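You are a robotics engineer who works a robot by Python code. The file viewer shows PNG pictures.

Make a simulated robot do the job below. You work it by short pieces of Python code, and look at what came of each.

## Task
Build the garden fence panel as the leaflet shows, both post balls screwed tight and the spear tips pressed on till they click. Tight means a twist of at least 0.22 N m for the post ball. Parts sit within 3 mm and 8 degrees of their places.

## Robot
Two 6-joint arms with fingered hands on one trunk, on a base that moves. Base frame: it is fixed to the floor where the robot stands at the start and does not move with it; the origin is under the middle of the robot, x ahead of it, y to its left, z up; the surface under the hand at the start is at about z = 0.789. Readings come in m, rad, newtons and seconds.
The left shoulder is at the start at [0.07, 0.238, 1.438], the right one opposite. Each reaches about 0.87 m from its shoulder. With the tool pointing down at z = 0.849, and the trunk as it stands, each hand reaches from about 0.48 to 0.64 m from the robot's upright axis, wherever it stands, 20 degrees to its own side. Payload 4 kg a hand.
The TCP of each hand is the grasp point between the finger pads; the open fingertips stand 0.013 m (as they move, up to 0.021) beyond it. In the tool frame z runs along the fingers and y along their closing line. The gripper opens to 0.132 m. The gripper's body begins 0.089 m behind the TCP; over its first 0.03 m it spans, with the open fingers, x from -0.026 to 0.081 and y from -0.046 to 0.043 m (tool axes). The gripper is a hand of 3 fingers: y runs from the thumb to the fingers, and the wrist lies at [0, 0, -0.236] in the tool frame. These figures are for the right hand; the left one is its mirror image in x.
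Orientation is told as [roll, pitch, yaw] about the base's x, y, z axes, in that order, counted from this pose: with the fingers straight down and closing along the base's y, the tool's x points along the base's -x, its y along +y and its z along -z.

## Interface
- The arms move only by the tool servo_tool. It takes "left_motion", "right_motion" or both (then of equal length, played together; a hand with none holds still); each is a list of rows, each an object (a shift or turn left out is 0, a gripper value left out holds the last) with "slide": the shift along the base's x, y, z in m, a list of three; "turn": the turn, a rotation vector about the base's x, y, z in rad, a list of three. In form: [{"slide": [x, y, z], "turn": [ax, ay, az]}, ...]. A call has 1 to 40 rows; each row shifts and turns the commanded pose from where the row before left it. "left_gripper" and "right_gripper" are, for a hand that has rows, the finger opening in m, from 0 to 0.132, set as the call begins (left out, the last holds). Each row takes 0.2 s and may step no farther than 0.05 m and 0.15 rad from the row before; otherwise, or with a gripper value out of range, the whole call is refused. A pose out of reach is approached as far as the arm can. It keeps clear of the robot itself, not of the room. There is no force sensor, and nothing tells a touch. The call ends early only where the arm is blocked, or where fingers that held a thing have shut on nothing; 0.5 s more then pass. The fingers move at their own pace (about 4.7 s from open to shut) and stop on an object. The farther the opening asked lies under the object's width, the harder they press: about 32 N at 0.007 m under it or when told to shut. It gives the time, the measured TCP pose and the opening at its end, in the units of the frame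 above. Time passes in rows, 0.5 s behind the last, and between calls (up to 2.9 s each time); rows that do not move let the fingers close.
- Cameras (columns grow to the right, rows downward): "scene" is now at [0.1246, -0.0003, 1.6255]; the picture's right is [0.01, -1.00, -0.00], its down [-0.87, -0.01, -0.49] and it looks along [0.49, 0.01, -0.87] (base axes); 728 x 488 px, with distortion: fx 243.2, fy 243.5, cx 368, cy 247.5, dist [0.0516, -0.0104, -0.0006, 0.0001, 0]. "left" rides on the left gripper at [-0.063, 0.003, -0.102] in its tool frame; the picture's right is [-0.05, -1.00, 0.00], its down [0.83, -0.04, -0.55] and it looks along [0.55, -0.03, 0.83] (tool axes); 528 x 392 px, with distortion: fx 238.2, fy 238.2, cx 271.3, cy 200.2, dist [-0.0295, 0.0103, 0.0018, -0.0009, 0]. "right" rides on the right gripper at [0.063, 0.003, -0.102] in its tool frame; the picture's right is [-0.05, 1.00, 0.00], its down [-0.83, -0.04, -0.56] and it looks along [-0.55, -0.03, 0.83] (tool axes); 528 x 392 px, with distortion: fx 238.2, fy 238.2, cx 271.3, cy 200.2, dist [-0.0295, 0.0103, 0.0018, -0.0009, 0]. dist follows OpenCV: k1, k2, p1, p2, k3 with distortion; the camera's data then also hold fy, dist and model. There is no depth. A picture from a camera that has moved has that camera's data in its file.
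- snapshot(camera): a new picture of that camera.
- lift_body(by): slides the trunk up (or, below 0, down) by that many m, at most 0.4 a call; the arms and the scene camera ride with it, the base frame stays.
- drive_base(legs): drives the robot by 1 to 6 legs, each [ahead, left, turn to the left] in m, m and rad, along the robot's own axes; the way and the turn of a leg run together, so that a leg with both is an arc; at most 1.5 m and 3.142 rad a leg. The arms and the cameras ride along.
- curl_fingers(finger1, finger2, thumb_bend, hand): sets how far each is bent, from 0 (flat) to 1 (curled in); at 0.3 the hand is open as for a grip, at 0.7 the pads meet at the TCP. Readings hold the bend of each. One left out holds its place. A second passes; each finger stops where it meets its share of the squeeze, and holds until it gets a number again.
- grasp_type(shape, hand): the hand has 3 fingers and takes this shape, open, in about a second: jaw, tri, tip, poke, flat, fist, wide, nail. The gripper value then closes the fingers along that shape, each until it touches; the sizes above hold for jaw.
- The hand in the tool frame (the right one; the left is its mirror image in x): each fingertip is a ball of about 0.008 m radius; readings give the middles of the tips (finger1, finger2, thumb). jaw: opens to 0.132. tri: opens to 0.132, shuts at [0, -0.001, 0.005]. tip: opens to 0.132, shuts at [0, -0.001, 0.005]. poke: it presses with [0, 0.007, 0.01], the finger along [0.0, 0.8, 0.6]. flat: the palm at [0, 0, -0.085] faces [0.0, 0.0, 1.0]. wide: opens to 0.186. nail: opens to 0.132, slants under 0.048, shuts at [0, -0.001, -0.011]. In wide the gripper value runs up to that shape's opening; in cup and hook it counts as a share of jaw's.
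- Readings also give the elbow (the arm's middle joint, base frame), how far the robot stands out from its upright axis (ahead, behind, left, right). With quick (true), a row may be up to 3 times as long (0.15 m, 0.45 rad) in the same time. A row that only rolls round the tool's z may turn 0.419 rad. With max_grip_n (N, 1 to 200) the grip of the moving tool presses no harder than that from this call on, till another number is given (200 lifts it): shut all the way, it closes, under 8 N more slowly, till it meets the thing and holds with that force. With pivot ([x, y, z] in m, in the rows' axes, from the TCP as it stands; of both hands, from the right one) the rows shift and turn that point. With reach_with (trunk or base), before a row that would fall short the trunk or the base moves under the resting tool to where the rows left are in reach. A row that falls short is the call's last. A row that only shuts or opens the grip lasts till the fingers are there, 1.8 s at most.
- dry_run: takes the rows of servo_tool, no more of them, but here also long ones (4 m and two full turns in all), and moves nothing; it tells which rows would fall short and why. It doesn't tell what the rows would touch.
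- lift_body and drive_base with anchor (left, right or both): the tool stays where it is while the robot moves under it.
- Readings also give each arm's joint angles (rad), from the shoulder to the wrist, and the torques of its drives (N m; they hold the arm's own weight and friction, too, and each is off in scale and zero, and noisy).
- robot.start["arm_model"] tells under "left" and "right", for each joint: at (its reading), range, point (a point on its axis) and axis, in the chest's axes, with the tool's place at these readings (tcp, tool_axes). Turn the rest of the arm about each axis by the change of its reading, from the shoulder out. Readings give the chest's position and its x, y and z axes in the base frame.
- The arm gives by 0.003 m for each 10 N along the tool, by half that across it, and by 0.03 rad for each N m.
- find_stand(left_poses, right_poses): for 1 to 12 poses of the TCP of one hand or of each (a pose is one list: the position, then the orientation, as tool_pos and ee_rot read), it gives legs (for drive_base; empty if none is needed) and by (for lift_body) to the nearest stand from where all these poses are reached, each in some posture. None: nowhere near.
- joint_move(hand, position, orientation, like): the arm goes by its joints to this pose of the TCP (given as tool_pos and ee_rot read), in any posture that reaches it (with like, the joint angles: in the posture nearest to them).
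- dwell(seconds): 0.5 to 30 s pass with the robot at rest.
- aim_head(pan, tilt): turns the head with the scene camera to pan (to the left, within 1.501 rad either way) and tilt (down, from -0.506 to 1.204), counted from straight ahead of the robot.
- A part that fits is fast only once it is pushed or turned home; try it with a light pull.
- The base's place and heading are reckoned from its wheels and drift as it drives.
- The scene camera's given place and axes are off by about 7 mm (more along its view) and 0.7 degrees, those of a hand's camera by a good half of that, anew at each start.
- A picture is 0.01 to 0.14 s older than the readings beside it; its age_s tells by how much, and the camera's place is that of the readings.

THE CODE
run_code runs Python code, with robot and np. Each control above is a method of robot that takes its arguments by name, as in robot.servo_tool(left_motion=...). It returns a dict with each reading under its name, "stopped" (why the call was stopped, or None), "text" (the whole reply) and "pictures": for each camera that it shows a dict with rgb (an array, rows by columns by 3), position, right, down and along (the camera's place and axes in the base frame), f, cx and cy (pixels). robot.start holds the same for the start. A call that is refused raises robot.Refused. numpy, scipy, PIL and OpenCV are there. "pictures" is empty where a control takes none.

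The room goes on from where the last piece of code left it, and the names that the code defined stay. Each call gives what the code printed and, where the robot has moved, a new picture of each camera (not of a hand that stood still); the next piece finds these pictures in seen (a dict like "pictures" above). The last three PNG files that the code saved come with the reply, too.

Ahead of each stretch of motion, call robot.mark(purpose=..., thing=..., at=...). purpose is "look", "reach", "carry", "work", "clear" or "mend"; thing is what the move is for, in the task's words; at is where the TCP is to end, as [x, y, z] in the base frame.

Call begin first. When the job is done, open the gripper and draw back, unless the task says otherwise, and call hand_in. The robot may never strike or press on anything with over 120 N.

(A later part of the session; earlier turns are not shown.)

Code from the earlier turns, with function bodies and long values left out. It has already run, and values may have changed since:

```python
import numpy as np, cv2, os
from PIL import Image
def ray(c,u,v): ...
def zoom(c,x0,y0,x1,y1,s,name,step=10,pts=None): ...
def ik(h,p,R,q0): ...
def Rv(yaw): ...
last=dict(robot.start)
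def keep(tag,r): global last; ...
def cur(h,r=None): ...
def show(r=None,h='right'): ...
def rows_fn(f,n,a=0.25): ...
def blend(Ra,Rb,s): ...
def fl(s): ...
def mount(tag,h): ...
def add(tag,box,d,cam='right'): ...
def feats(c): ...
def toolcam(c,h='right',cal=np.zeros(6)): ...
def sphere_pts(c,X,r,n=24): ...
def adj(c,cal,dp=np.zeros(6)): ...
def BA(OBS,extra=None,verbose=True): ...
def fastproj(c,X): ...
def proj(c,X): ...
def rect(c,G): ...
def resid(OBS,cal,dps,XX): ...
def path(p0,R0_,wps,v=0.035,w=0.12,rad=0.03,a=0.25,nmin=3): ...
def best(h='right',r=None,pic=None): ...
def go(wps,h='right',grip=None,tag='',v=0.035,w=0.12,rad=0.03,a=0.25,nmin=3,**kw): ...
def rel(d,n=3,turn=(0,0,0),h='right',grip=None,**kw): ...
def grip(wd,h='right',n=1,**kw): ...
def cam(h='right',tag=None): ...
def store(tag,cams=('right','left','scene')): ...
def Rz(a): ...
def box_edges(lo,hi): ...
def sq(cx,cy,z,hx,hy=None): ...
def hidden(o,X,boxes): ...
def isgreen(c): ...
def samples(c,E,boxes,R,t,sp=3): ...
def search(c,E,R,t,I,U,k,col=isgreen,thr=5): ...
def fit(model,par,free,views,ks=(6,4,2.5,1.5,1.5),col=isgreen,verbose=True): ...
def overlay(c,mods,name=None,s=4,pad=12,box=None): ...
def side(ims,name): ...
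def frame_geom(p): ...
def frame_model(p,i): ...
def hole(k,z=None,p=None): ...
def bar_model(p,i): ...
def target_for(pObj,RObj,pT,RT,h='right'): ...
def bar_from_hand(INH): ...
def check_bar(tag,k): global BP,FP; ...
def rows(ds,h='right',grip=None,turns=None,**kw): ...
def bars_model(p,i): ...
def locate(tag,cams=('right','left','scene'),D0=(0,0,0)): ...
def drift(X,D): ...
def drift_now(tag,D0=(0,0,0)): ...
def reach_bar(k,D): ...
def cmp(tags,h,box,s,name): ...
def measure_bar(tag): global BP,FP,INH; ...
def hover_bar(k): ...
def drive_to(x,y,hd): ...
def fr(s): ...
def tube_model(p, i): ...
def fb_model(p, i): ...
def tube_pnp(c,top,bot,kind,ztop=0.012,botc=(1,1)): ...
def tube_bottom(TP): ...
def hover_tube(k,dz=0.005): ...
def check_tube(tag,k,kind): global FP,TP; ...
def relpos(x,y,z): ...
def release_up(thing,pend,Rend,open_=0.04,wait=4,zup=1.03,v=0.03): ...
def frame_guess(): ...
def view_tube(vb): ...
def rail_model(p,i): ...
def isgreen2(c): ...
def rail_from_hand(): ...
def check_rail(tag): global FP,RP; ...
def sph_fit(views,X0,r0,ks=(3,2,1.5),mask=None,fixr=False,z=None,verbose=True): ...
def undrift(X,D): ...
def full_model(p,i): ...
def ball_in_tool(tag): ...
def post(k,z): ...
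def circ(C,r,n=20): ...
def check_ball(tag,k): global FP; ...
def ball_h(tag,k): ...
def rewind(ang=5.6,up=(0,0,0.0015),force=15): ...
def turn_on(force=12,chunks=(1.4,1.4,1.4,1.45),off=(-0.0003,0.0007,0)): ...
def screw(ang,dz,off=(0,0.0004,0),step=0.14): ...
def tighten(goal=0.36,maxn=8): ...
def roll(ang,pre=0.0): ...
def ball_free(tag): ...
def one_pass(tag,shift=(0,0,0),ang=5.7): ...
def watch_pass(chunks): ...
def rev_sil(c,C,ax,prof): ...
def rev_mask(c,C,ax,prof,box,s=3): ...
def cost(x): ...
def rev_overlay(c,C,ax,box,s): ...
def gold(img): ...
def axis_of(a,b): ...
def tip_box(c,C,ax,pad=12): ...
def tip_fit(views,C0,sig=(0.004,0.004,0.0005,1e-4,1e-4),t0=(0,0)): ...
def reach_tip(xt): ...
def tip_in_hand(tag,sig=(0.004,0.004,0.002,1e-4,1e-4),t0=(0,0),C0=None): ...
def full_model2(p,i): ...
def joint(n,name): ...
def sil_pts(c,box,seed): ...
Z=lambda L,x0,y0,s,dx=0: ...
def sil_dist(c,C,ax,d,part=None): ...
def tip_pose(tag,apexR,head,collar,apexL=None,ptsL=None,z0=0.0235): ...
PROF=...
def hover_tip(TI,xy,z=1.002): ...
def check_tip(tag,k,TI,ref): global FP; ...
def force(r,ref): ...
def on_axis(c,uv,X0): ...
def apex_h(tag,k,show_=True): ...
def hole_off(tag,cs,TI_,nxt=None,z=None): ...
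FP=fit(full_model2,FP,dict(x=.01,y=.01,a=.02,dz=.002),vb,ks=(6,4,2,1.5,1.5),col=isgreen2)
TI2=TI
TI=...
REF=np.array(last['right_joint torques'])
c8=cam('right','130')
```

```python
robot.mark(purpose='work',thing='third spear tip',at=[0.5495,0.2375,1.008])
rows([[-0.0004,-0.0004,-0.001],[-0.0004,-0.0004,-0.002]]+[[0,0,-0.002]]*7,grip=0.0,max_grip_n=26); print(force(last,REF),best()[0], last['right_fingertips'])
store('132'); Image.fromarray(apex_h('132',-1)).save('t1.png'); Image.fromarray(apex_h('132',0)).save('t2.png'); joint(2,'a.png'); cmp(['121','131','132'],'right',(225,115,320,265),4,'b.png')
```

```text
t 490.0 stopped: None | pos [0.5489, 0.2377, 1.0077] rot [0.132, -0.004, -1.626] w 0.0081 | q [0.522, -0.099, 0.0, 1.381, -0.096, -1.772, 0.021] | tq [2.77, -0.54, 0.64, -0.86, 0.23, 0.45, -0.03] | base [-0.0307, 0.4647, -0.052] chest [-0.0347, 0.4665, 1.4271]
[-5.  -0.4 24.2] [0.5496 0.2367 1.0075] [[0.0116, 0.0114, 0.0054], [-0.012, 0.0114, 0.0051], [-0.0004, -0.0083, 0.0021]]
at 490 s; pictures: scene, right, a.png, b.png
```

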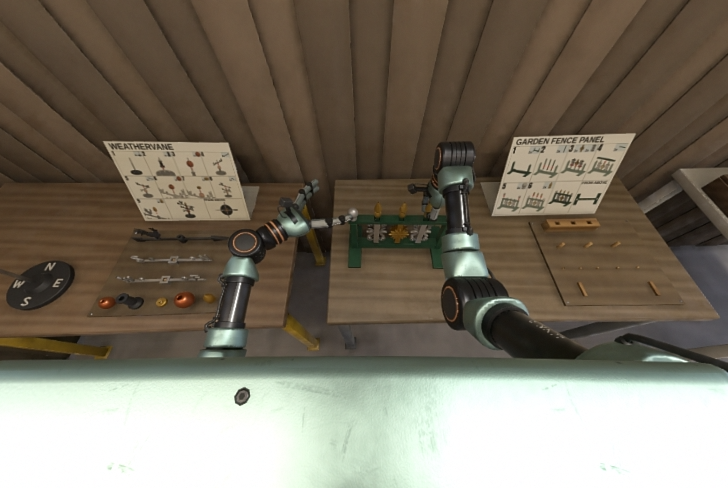

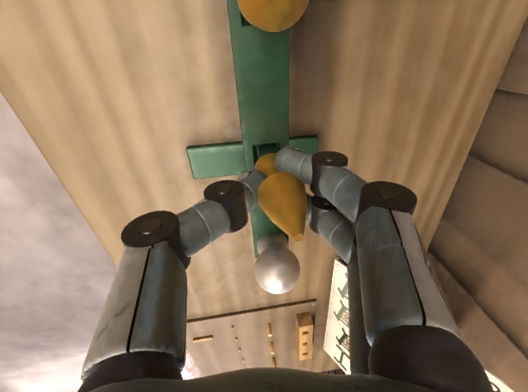

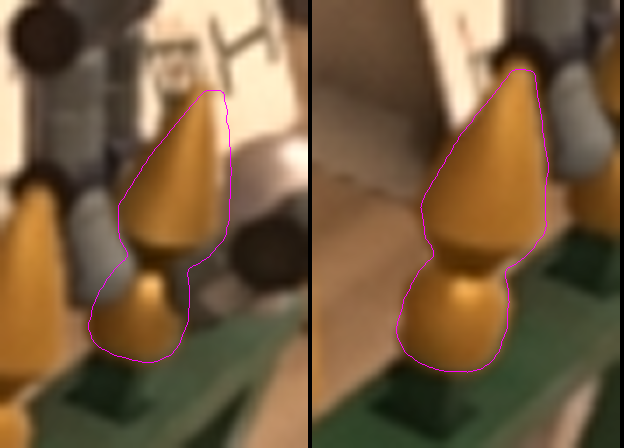

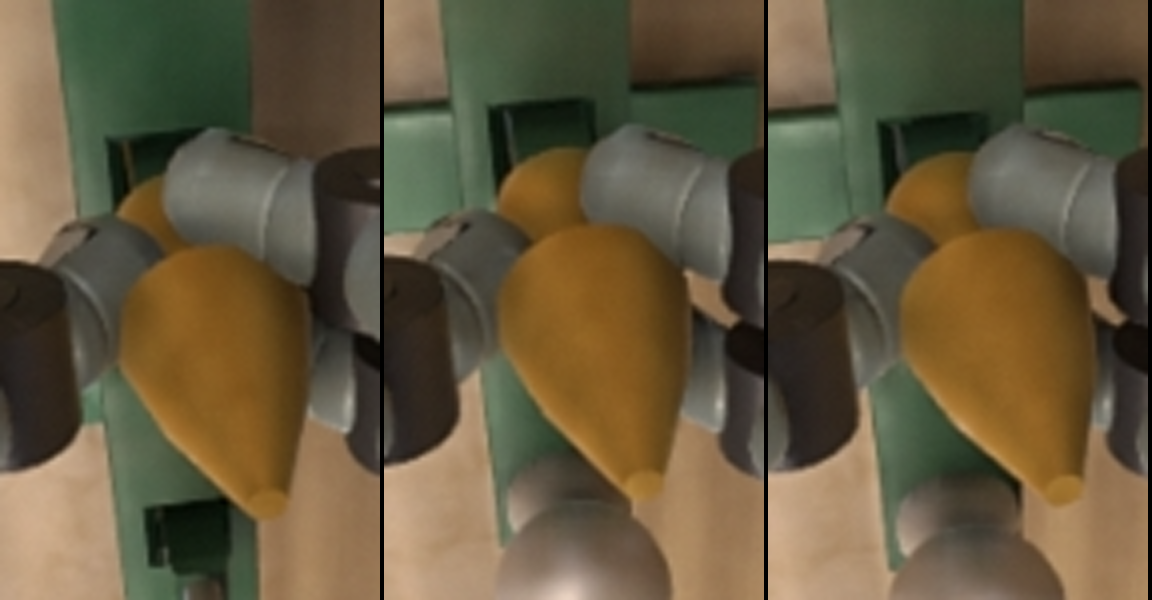

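```python
rows([[0,0,0.0055]]*2+[[0,0,0.0035]]*2); print(force(last,REF),best()[0])
store('133')
rows([[0,0,-0.0042]]*2); print(force(last,REF),best()[0])
store('134')
c=cam('left','134'); u,v=proj(c,hole(-1,0.975))[0].astype(int)
cmp(['131','132','133','134'],'left',(u-16,v-50,u+22,v+15),8,'a.png')
```

```text
t 491.2 stopped: None | pos [0.55, 0.2368, 1.013] rot [0.116, -0.002, -1.625] w 0.0076 | q [0.525, -0.099, 0.0, 1.403, -0.094, -1.81, 0.017] | tq [14.79, 0.43, 0.79, 6.95, -0.33, 0.3, 0.04] | base [-0.0306, 0.4647, -0.05] chest [-0.0273, 0.4654, 1.4271]
[-0.9  1.9 -1.2] [0.5504 0.2358 1.0126]
t 492.0 stopped: None | pos [0.5509, 0.2359, 1.0082] rot [0.12, -0.002, -1.625] w 0.0076 | q [0.522, -0.098, 0.0, 1.389, -0.094, -1.791, 0.019] | tq [11.58, 0.52, 0.64, 4.46, -0.29, 0.17, 0.01] | base [-0.0307, 0.4647, -0.05] chest [-0.029, 0.4657, 1.4273]
[-1.3  1.7  5.9] [0.5504 0.2357 1.0074]
at 492 s; pictures: scene, a.png
```

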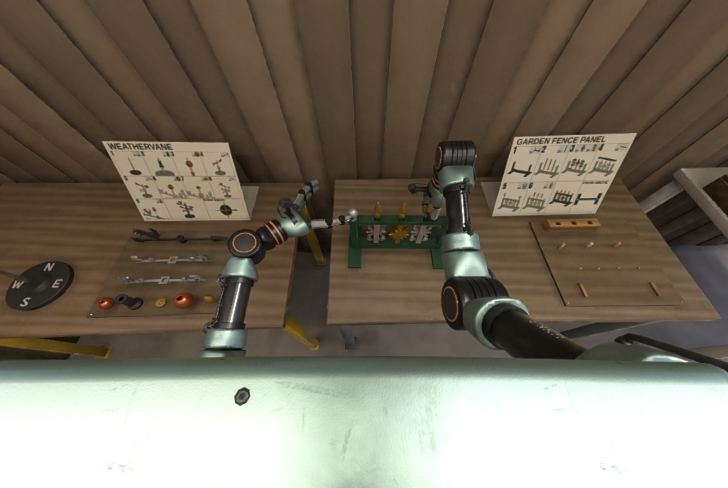

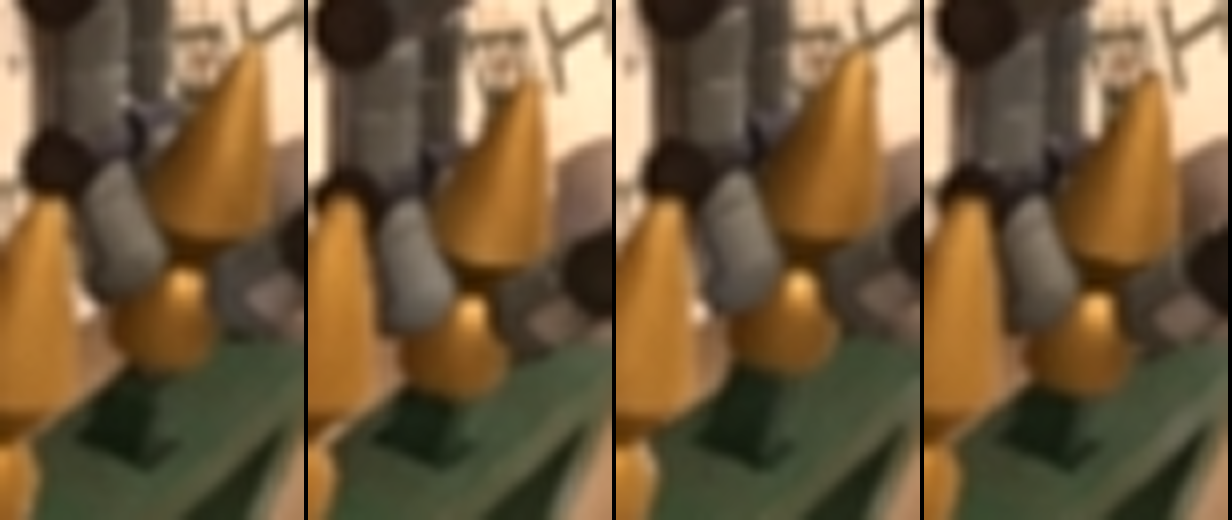

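```python
release_up('third spear tip',relpos(0.587,-0.33,1.047),Rv(-1.625),open_=0.132,wait=5,zup=1.048)
store('135')
for i,k in enumerate((1,0,-1)): Image.fromarray(apex_h('135',k)).save(f't{i+1}.png')
joint(3,'a.png')
```

```text
t 496.6 stopped: None | pos [0.5395, 0.1044, 1.0451] rot [0.0, -0.002, -1.624] w 0.1317 | q [0.639, 0.215, 0.0, 1.304, 0.183, -1.946, -0.059] | tq [14.57, 2.68, 0.68, 6.02, 0.0, 0.06, 0.05] | base [-0.0306, 0.4647, -0.05] chest [-0.0281, 0.4641, 1.427]
at 497 s; pictures: scene, right, a.png
```

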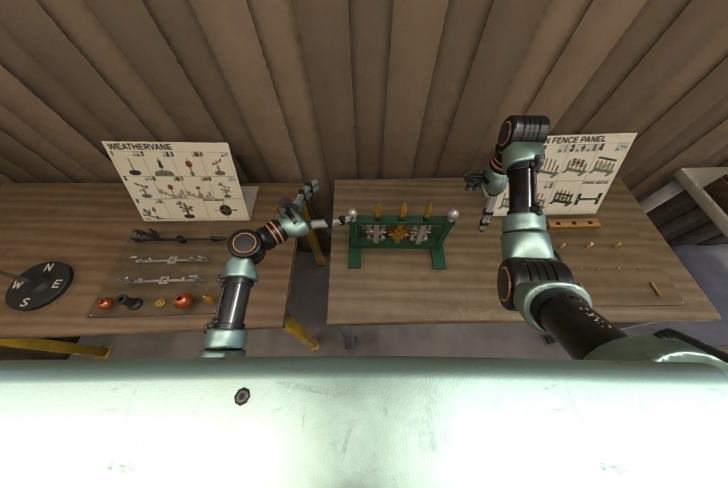

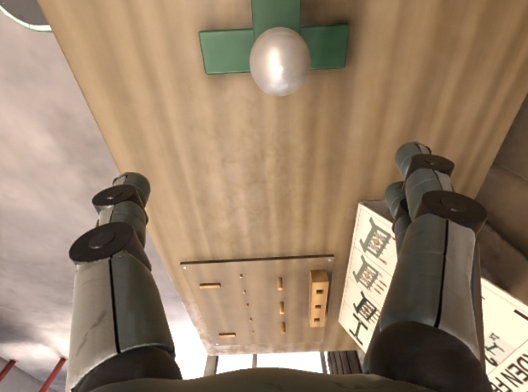

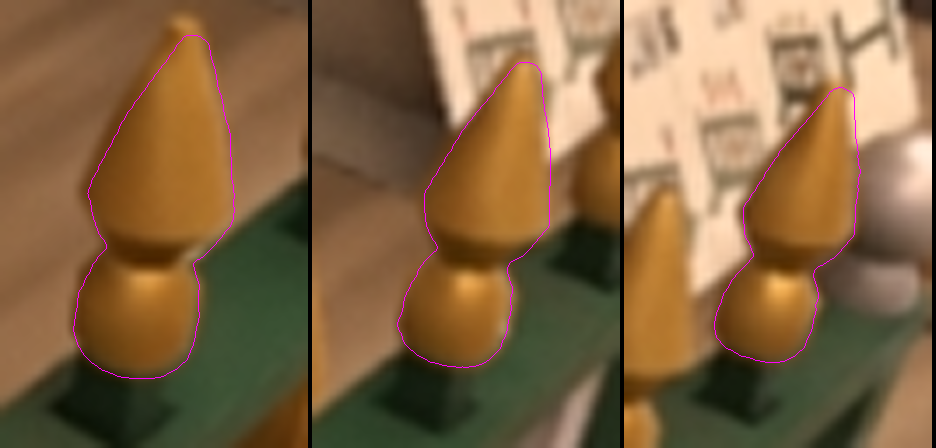

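```python
print(PROF)
FS={}
for tag,g in (('111',(0.5575,0.320)),('117',(0.559,0.3226)),('124',(0.559,0.3226)),('129',(0.5565,0.316)),('135',(0.5565,0.316))):
    for cn in ('left','scene'):
        F0=dict(FP,x=g[0],y=g[1],dz=0.001)
        FS[tag,cn]=fit(full_model2,F0,dict(x=.003,y=.003,a=.01,dz=.003),[cam(cn,tag)],ks=(3,2,1.5,1.5),col=isgreen2)
c=cam('left','135'); zoom(c,235,105,415,275,6,'a.png',pts=[proj(c,hole(k,1.0428+FS['135','left']['dz'],FS['135','left']))[0] for k in (1,0,-1)])
c=cam('scene','135'); zoom(c,340,190,470,275,9,'b.png',pts=[proj(c,hole(k,1.0428+FS['135','scene']['dz'],FS['135','scene']))[0] for k in (1,0,-1)])
```

```text
[(0, 0.0092), (0.002, 0.0102), (0.008, 0.0103), (0.0145, 0.009), (0.0205, 0.006), (0.025, 0.0098), (0.0305, 0.0118), (0.044, 0.0084), (0.0595, 0.0022), (0.06, 0.002)]
{'x': 0.5542, 'y': 0.3206, 'a': -0.0508, 'dz': 0.0023} n [145] med 0.26
{'x': 0.555, 'y': 0.3202, 'a': -0.053, 'dz': 0.003} n [165] med 0.2
{'x': 0.5586, 'y': 0.3236, 'a': -0.0556, 'dz': 0.0025} n [143] med 0.24
{'x': 0.5567, 'y': 0.3227, 'a': -0.0531, 'dz': 0.0043} n [155] med 0.17
{'x': 0.5576, 'y': 0.3238, 'a': -0.0533, 'dz': 0.0035} n [137] med 0.26
{'x': 0.5569, 'y': 0.3234, 'a': -0.0531, 'dz': 0.0032} n [174] med 0.19
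{'x': 0.5562, 'y': 0.3167, 'a': -0.0557, 'dz': 0.002} n [155] med 0.24
{'x': 0.5558, 'y': 0.3161, 'a': -0.0557, 'dz': 0.0033} n [176] med 0.22
{'x': 0.5566, 'y': 0.3178, 'a': -0.0558, 'dz': 0.0013} n [156] med 0.24
{'x': 0.5565, 'y': 0.3157, 'a': -0.0572, 'dz': 0.0022} n [179] med 0.24
at 497 s; pictures: a.png, b.png
```

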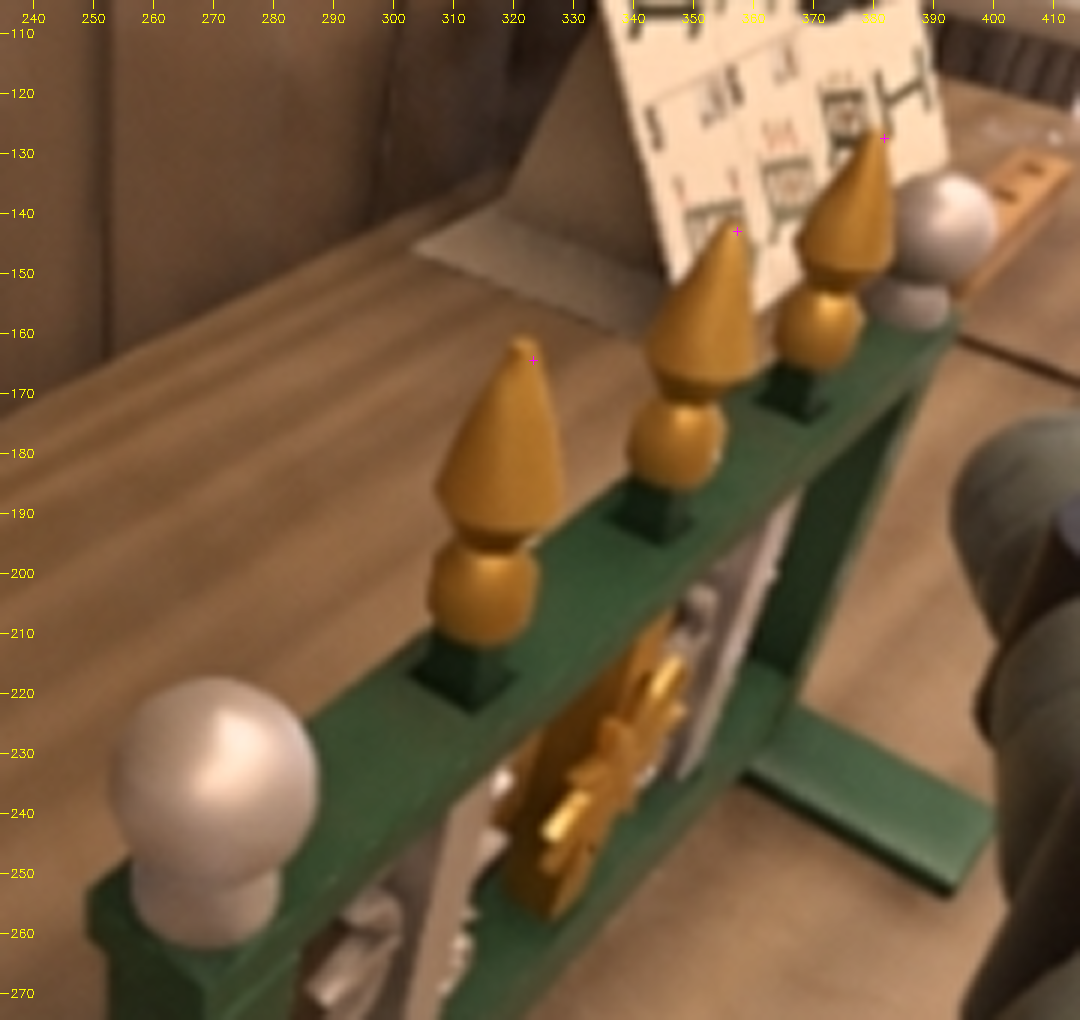

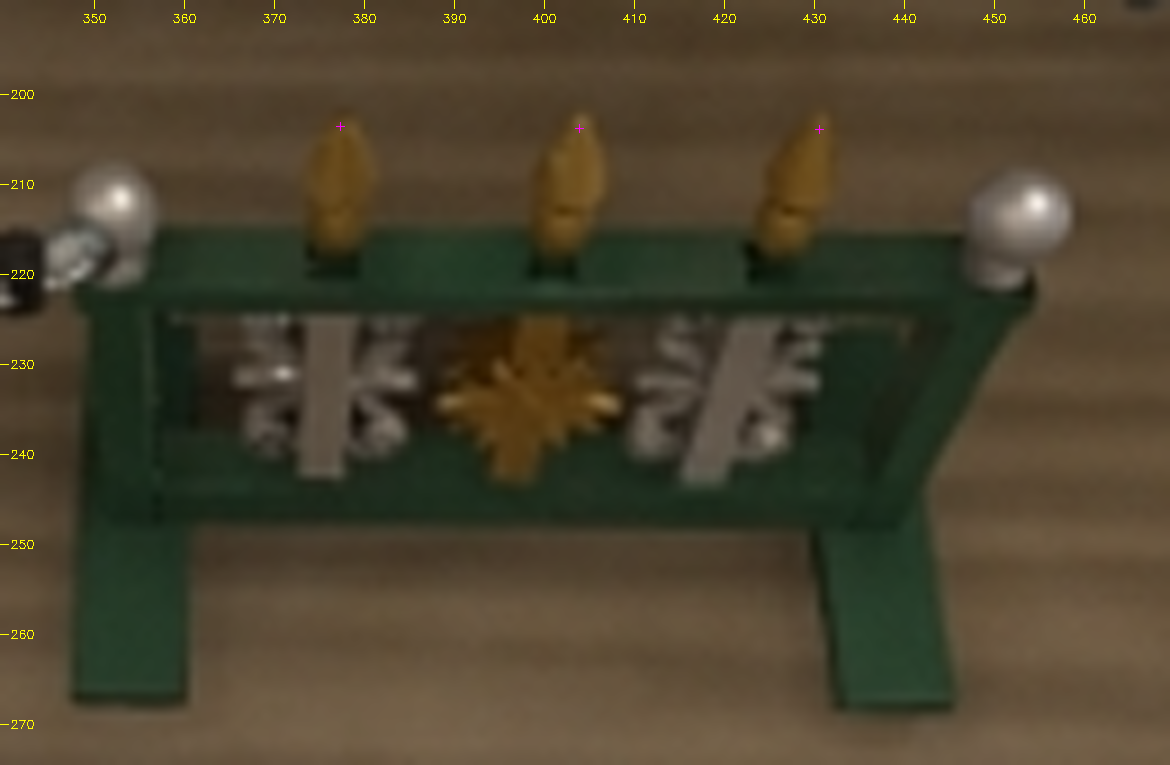

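```python
def to_frame(c,F,uv):
    o,d=ray(c,*uv); Rr=Rz(-F['a']); return Rr@(o-[F['x'],F['y'],F['dz']]),Rr@d
for k,a,b in zip((1,0,-1),Z([(523,343),(733,223),(876,128)],235,105,6),Z([(346,120),(583,120),(822,120)],340,190,9)):
    A=np.zeros((3,3)); B=np.zeros(3)
    for cn,uv,w in (('left',a,4),('scene',b,1)):
        o,d=to_frame(cam(cn,'135'),FS['135',cn],uv); d=d/np.linalg.norm(d); M=w*(np.eye(3)-np.outer(d,d)); A+=M; B+=M@o
    print(k,(np.linalg.solve(A,B)-[0,k*FP['s'],0]).round(4))
print(ball_h('135',2),ball_h('135',-2))
zoom(cam('right','125'),375,0,528,200,5,'t1.png'); Image.open('t1.png').rotate(90,expand=True).save('a.png')
for h,dv,tn in (('left',[-0.13,0.02,0],[0,0,0]),('right',[-0.10,-0.05,0.0],[0,-0.35,0])):
    print(robot.dry_run(**{h+'_motion':[{'slide':list(np.array(dv)/6),'turn':list(np.array(tn)/6)}]*6})['text'][:300])
```

```text
1 [ 0.0033 -0.0019  1.0439]
0 [ 0.0019 -0.0014  1.0436]
-1 [ 0.0029 -0.0012  1.0441]
(np.float64(0.0282), array([-0.0002, -0.0002])) (np.float64(0.0278), array([-0.001 , -0.0002]))
every row is in reach
left fingertips at the last pose, as now bent (base frame): [[0.461, 0.593, 1.114], [0.459, 0.594, 1.09], [0.344, 0.5, 1.102]]
every row is in reach
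right fingertips at the last pose, as now bent (base frame): [[0.51, 0.064, 1.065], [0.509, 0.04, 1.065], [0.369, 0.06, 1.015]]
at 497 s; pictures: scene, t1.png, a.png
```

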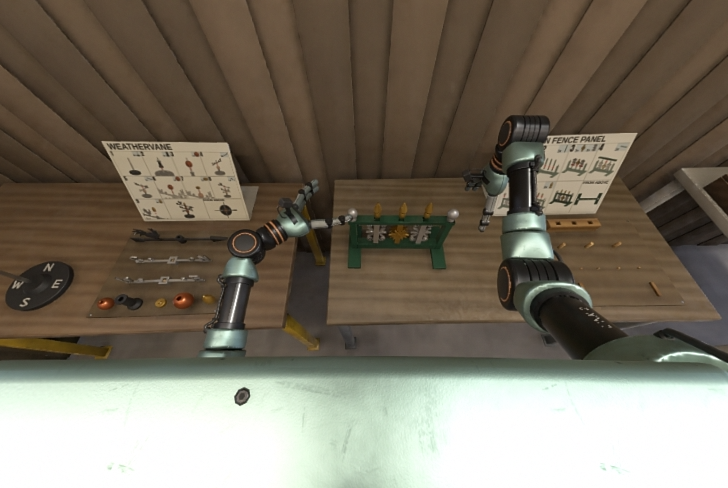

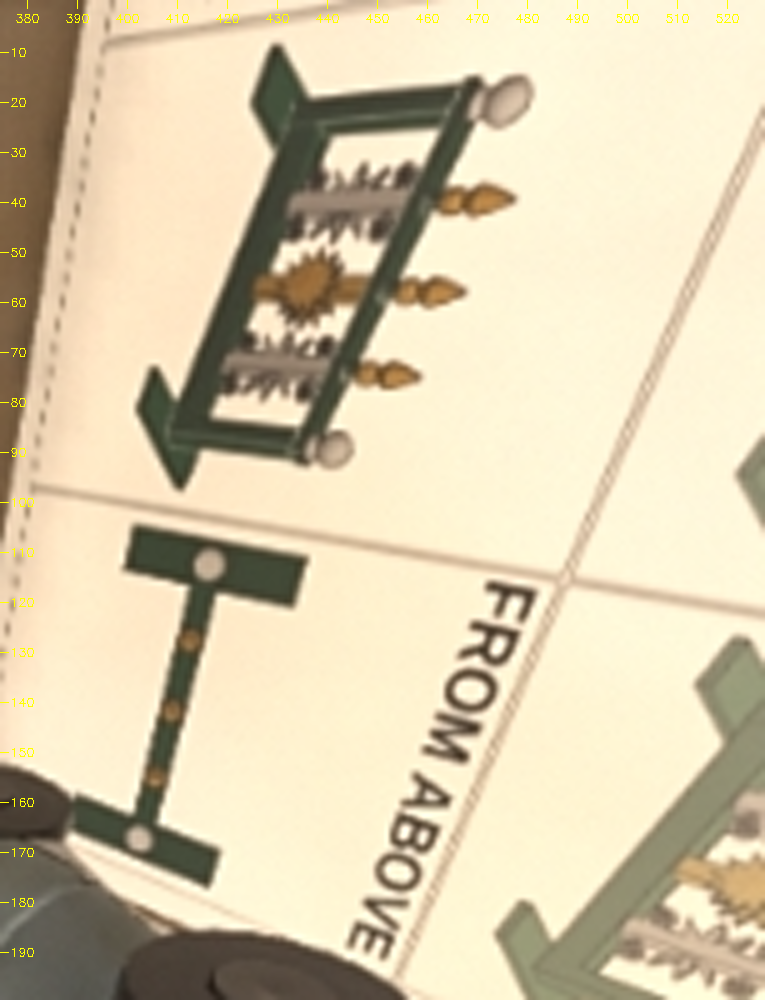

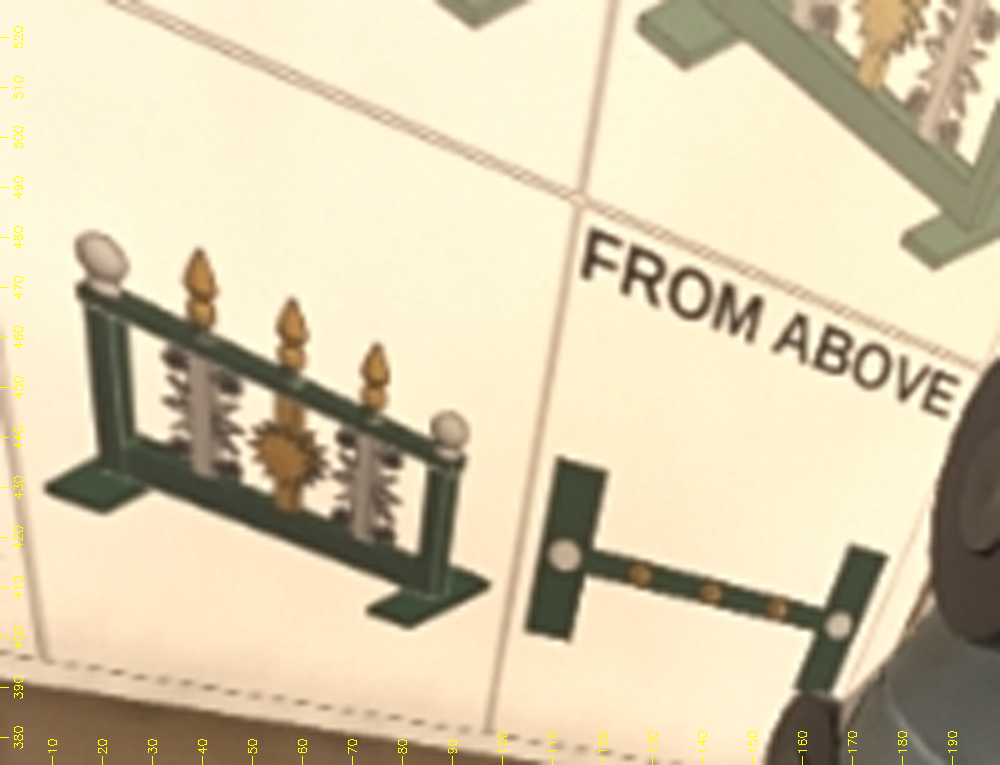

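```python
for i,(tag,k,g) in enumerate((('118',1,(0.5585,0.3227)),('120',1,(0.5585,0.3227)),('131',0,(0.5565,0.316)),('134',0,(0.5565,0.316)))):
    c=cam('right',tag); F=fit(full_model2,dict(FP,x=g[0],y=g[1],a=-0.055,dz=0.0015),dict(x=.003,y=.002,a=.005,dz=.001),[c],ks=(3,2,1.5,1.5),col=isgreen2)
    im=rev_overlay(c,hole(k,0.9828+F['dz'],F),np.array([0,0,1.]),(215,0,320,70),5).copy()
    Image.fromarray(im).save(f't{i+1}.png')
ims=[np.array(Image.open(f't{i+1}.png')) for i in range(4)]
Image.fromarray(np.vstack([np.hstack(ims[:2]),np.hstack(ims[2:])])).save('a.png')
print({k:(round(v,4) if isinstance(v,float) else v) for k,v in FP.items()})
```

```text
{'x': 0.5582, 'y': 0.3248, 'a': -0.0561, 'dz': 0.0012} n [12] med 0.1
numpy/_core/fromnumeric.py:3860: RuntimeWarning: Mean of empty slice.
  return _methods._mean(a, axis=axis, dtype=dtype,
numpy/_core/_methods.py:144: RuntimeWarning: invalid value encountered in scalar divide
  ret = ret.dtype.type(ret / rcount)
{'x': 0.5585, 'y': 0.3227, 'a': -0.055, 'dz': 0.0015} n [0] med nan
{'x': 0.557, 'y': 0.3166, 'a': -0.0591, 'dz': 0.0045} n [39] med 0.24
{'x': 0.5583, 'y': 0.3149, 'a': -0.0582, 'dz': 0.0024} n [38] med 0.28
{'s': np.float64(0.0795), 'w': np.float64(0.0142), 'pw': np.float64(0.0108), 'zr0': np.float64(0.7953), 'zr': np.float64(0.8264), 'zp': np.float64(0.953), 'zf': np.float64(0.79), 'z0': np.float64(0.782), 'fl': np.float64(0.0931), 'fw': np.float64(0.0248), 'h': np.float64(0.0076), 'x0': np.float64(0.5629), 'y0': np.float64(0.3614), 'a0': np.float64(0.0114), 'x': np.float64(0.5561), 'y': np.float64(0.3163), 'a': np.float64(-0.0556), 'dz': np.float64(0.002), 'cov': (1, 0, -1), 'oh': ()}
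at 497 s; pictures: t3.png, t4.png, a.png
```

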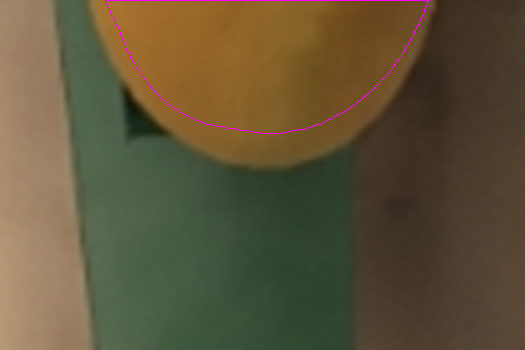

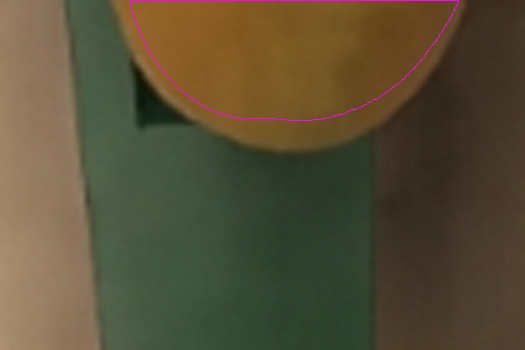

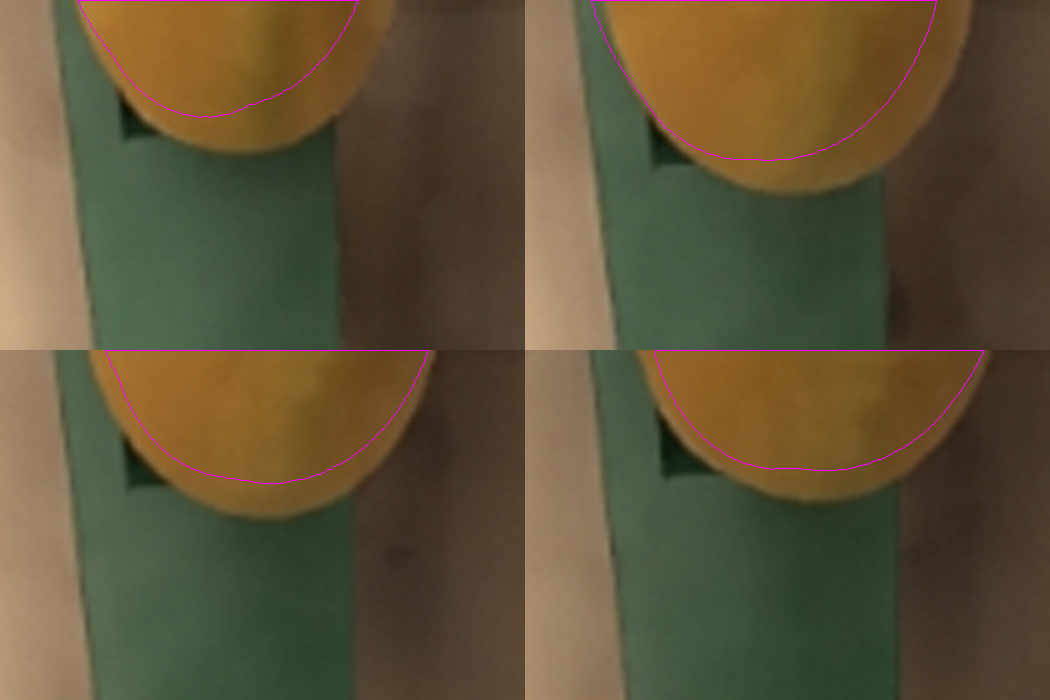

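```python
pr,_=cur('right'); w=np.array([1,2,3,3,2,1.]); w/=w.sum()
mk=lambda dv,tn:[{'slide':list(map(float,np.array(dv)*a)),'turn':list(map(float,np.array(tn)*a))} for a in w]
L_,R_=mk([-0.13,0.02,0],[0,0,0]),mk([-0.10,-0.05,0],[0,-0.35,0])
d=robot.dry_run(left_motion=L_,right_motion=R_); assert 'every row' in d['text'],d['text']
robot.mark(purpose='clear',thing='garden fence panel',at=list(map(float,pr+[-0.10,-0.05,0])))
show(keep('end',robot.servo_tool(left_motion=L_,right_motion=R_)))
store('136'); c=cam('left','136'); u,v=proj(c,hole(0,0.92))[0].astype(int)
zoom(c,u-100,v-90,u+100,v+120,5,'a.png')
```

```text
t 498.4 stopped: None | pos [0.4392, 0.0551, 1.0445] rot [0.347, 0.016, -1.625] w 0.1317 | q [0.037, 0.714, 0.0, 1.96, 0.686, -1.559, 0.257] | tq [7.43, 8.34, 0.64, 4.65, 0.1, 0.24, -0.04] | base [-0.0306, 0.4647, -0.05] chest [-0.0296, 0.4626, 1.4286]
at 498 s; pictures: scene, right, left, a.png
```

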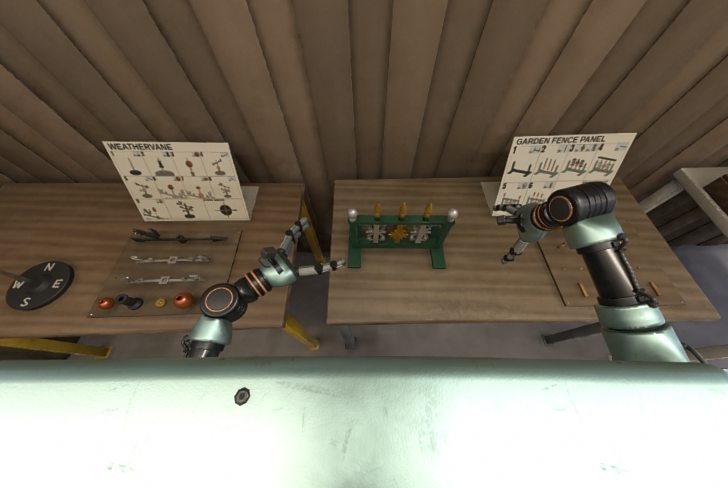

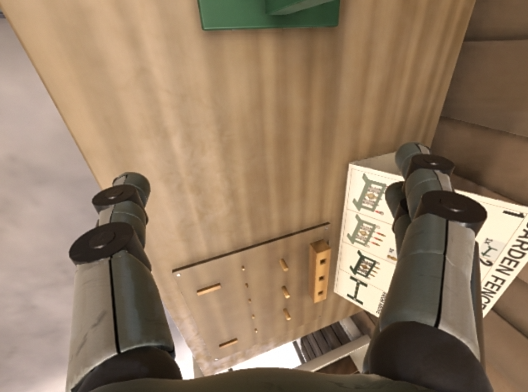

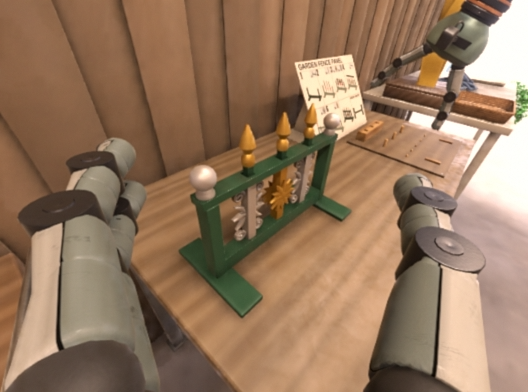

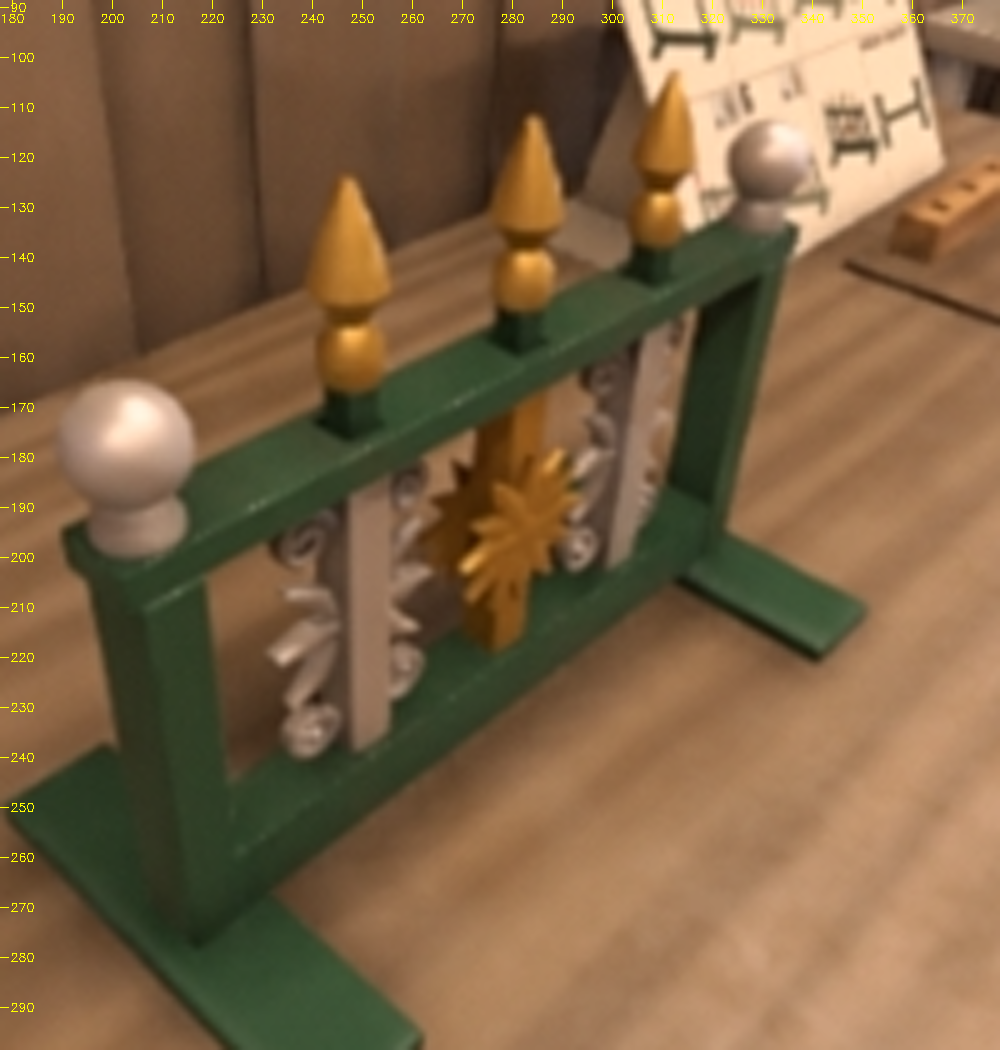

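Request:
hand_in()

```text
Handed in.
```

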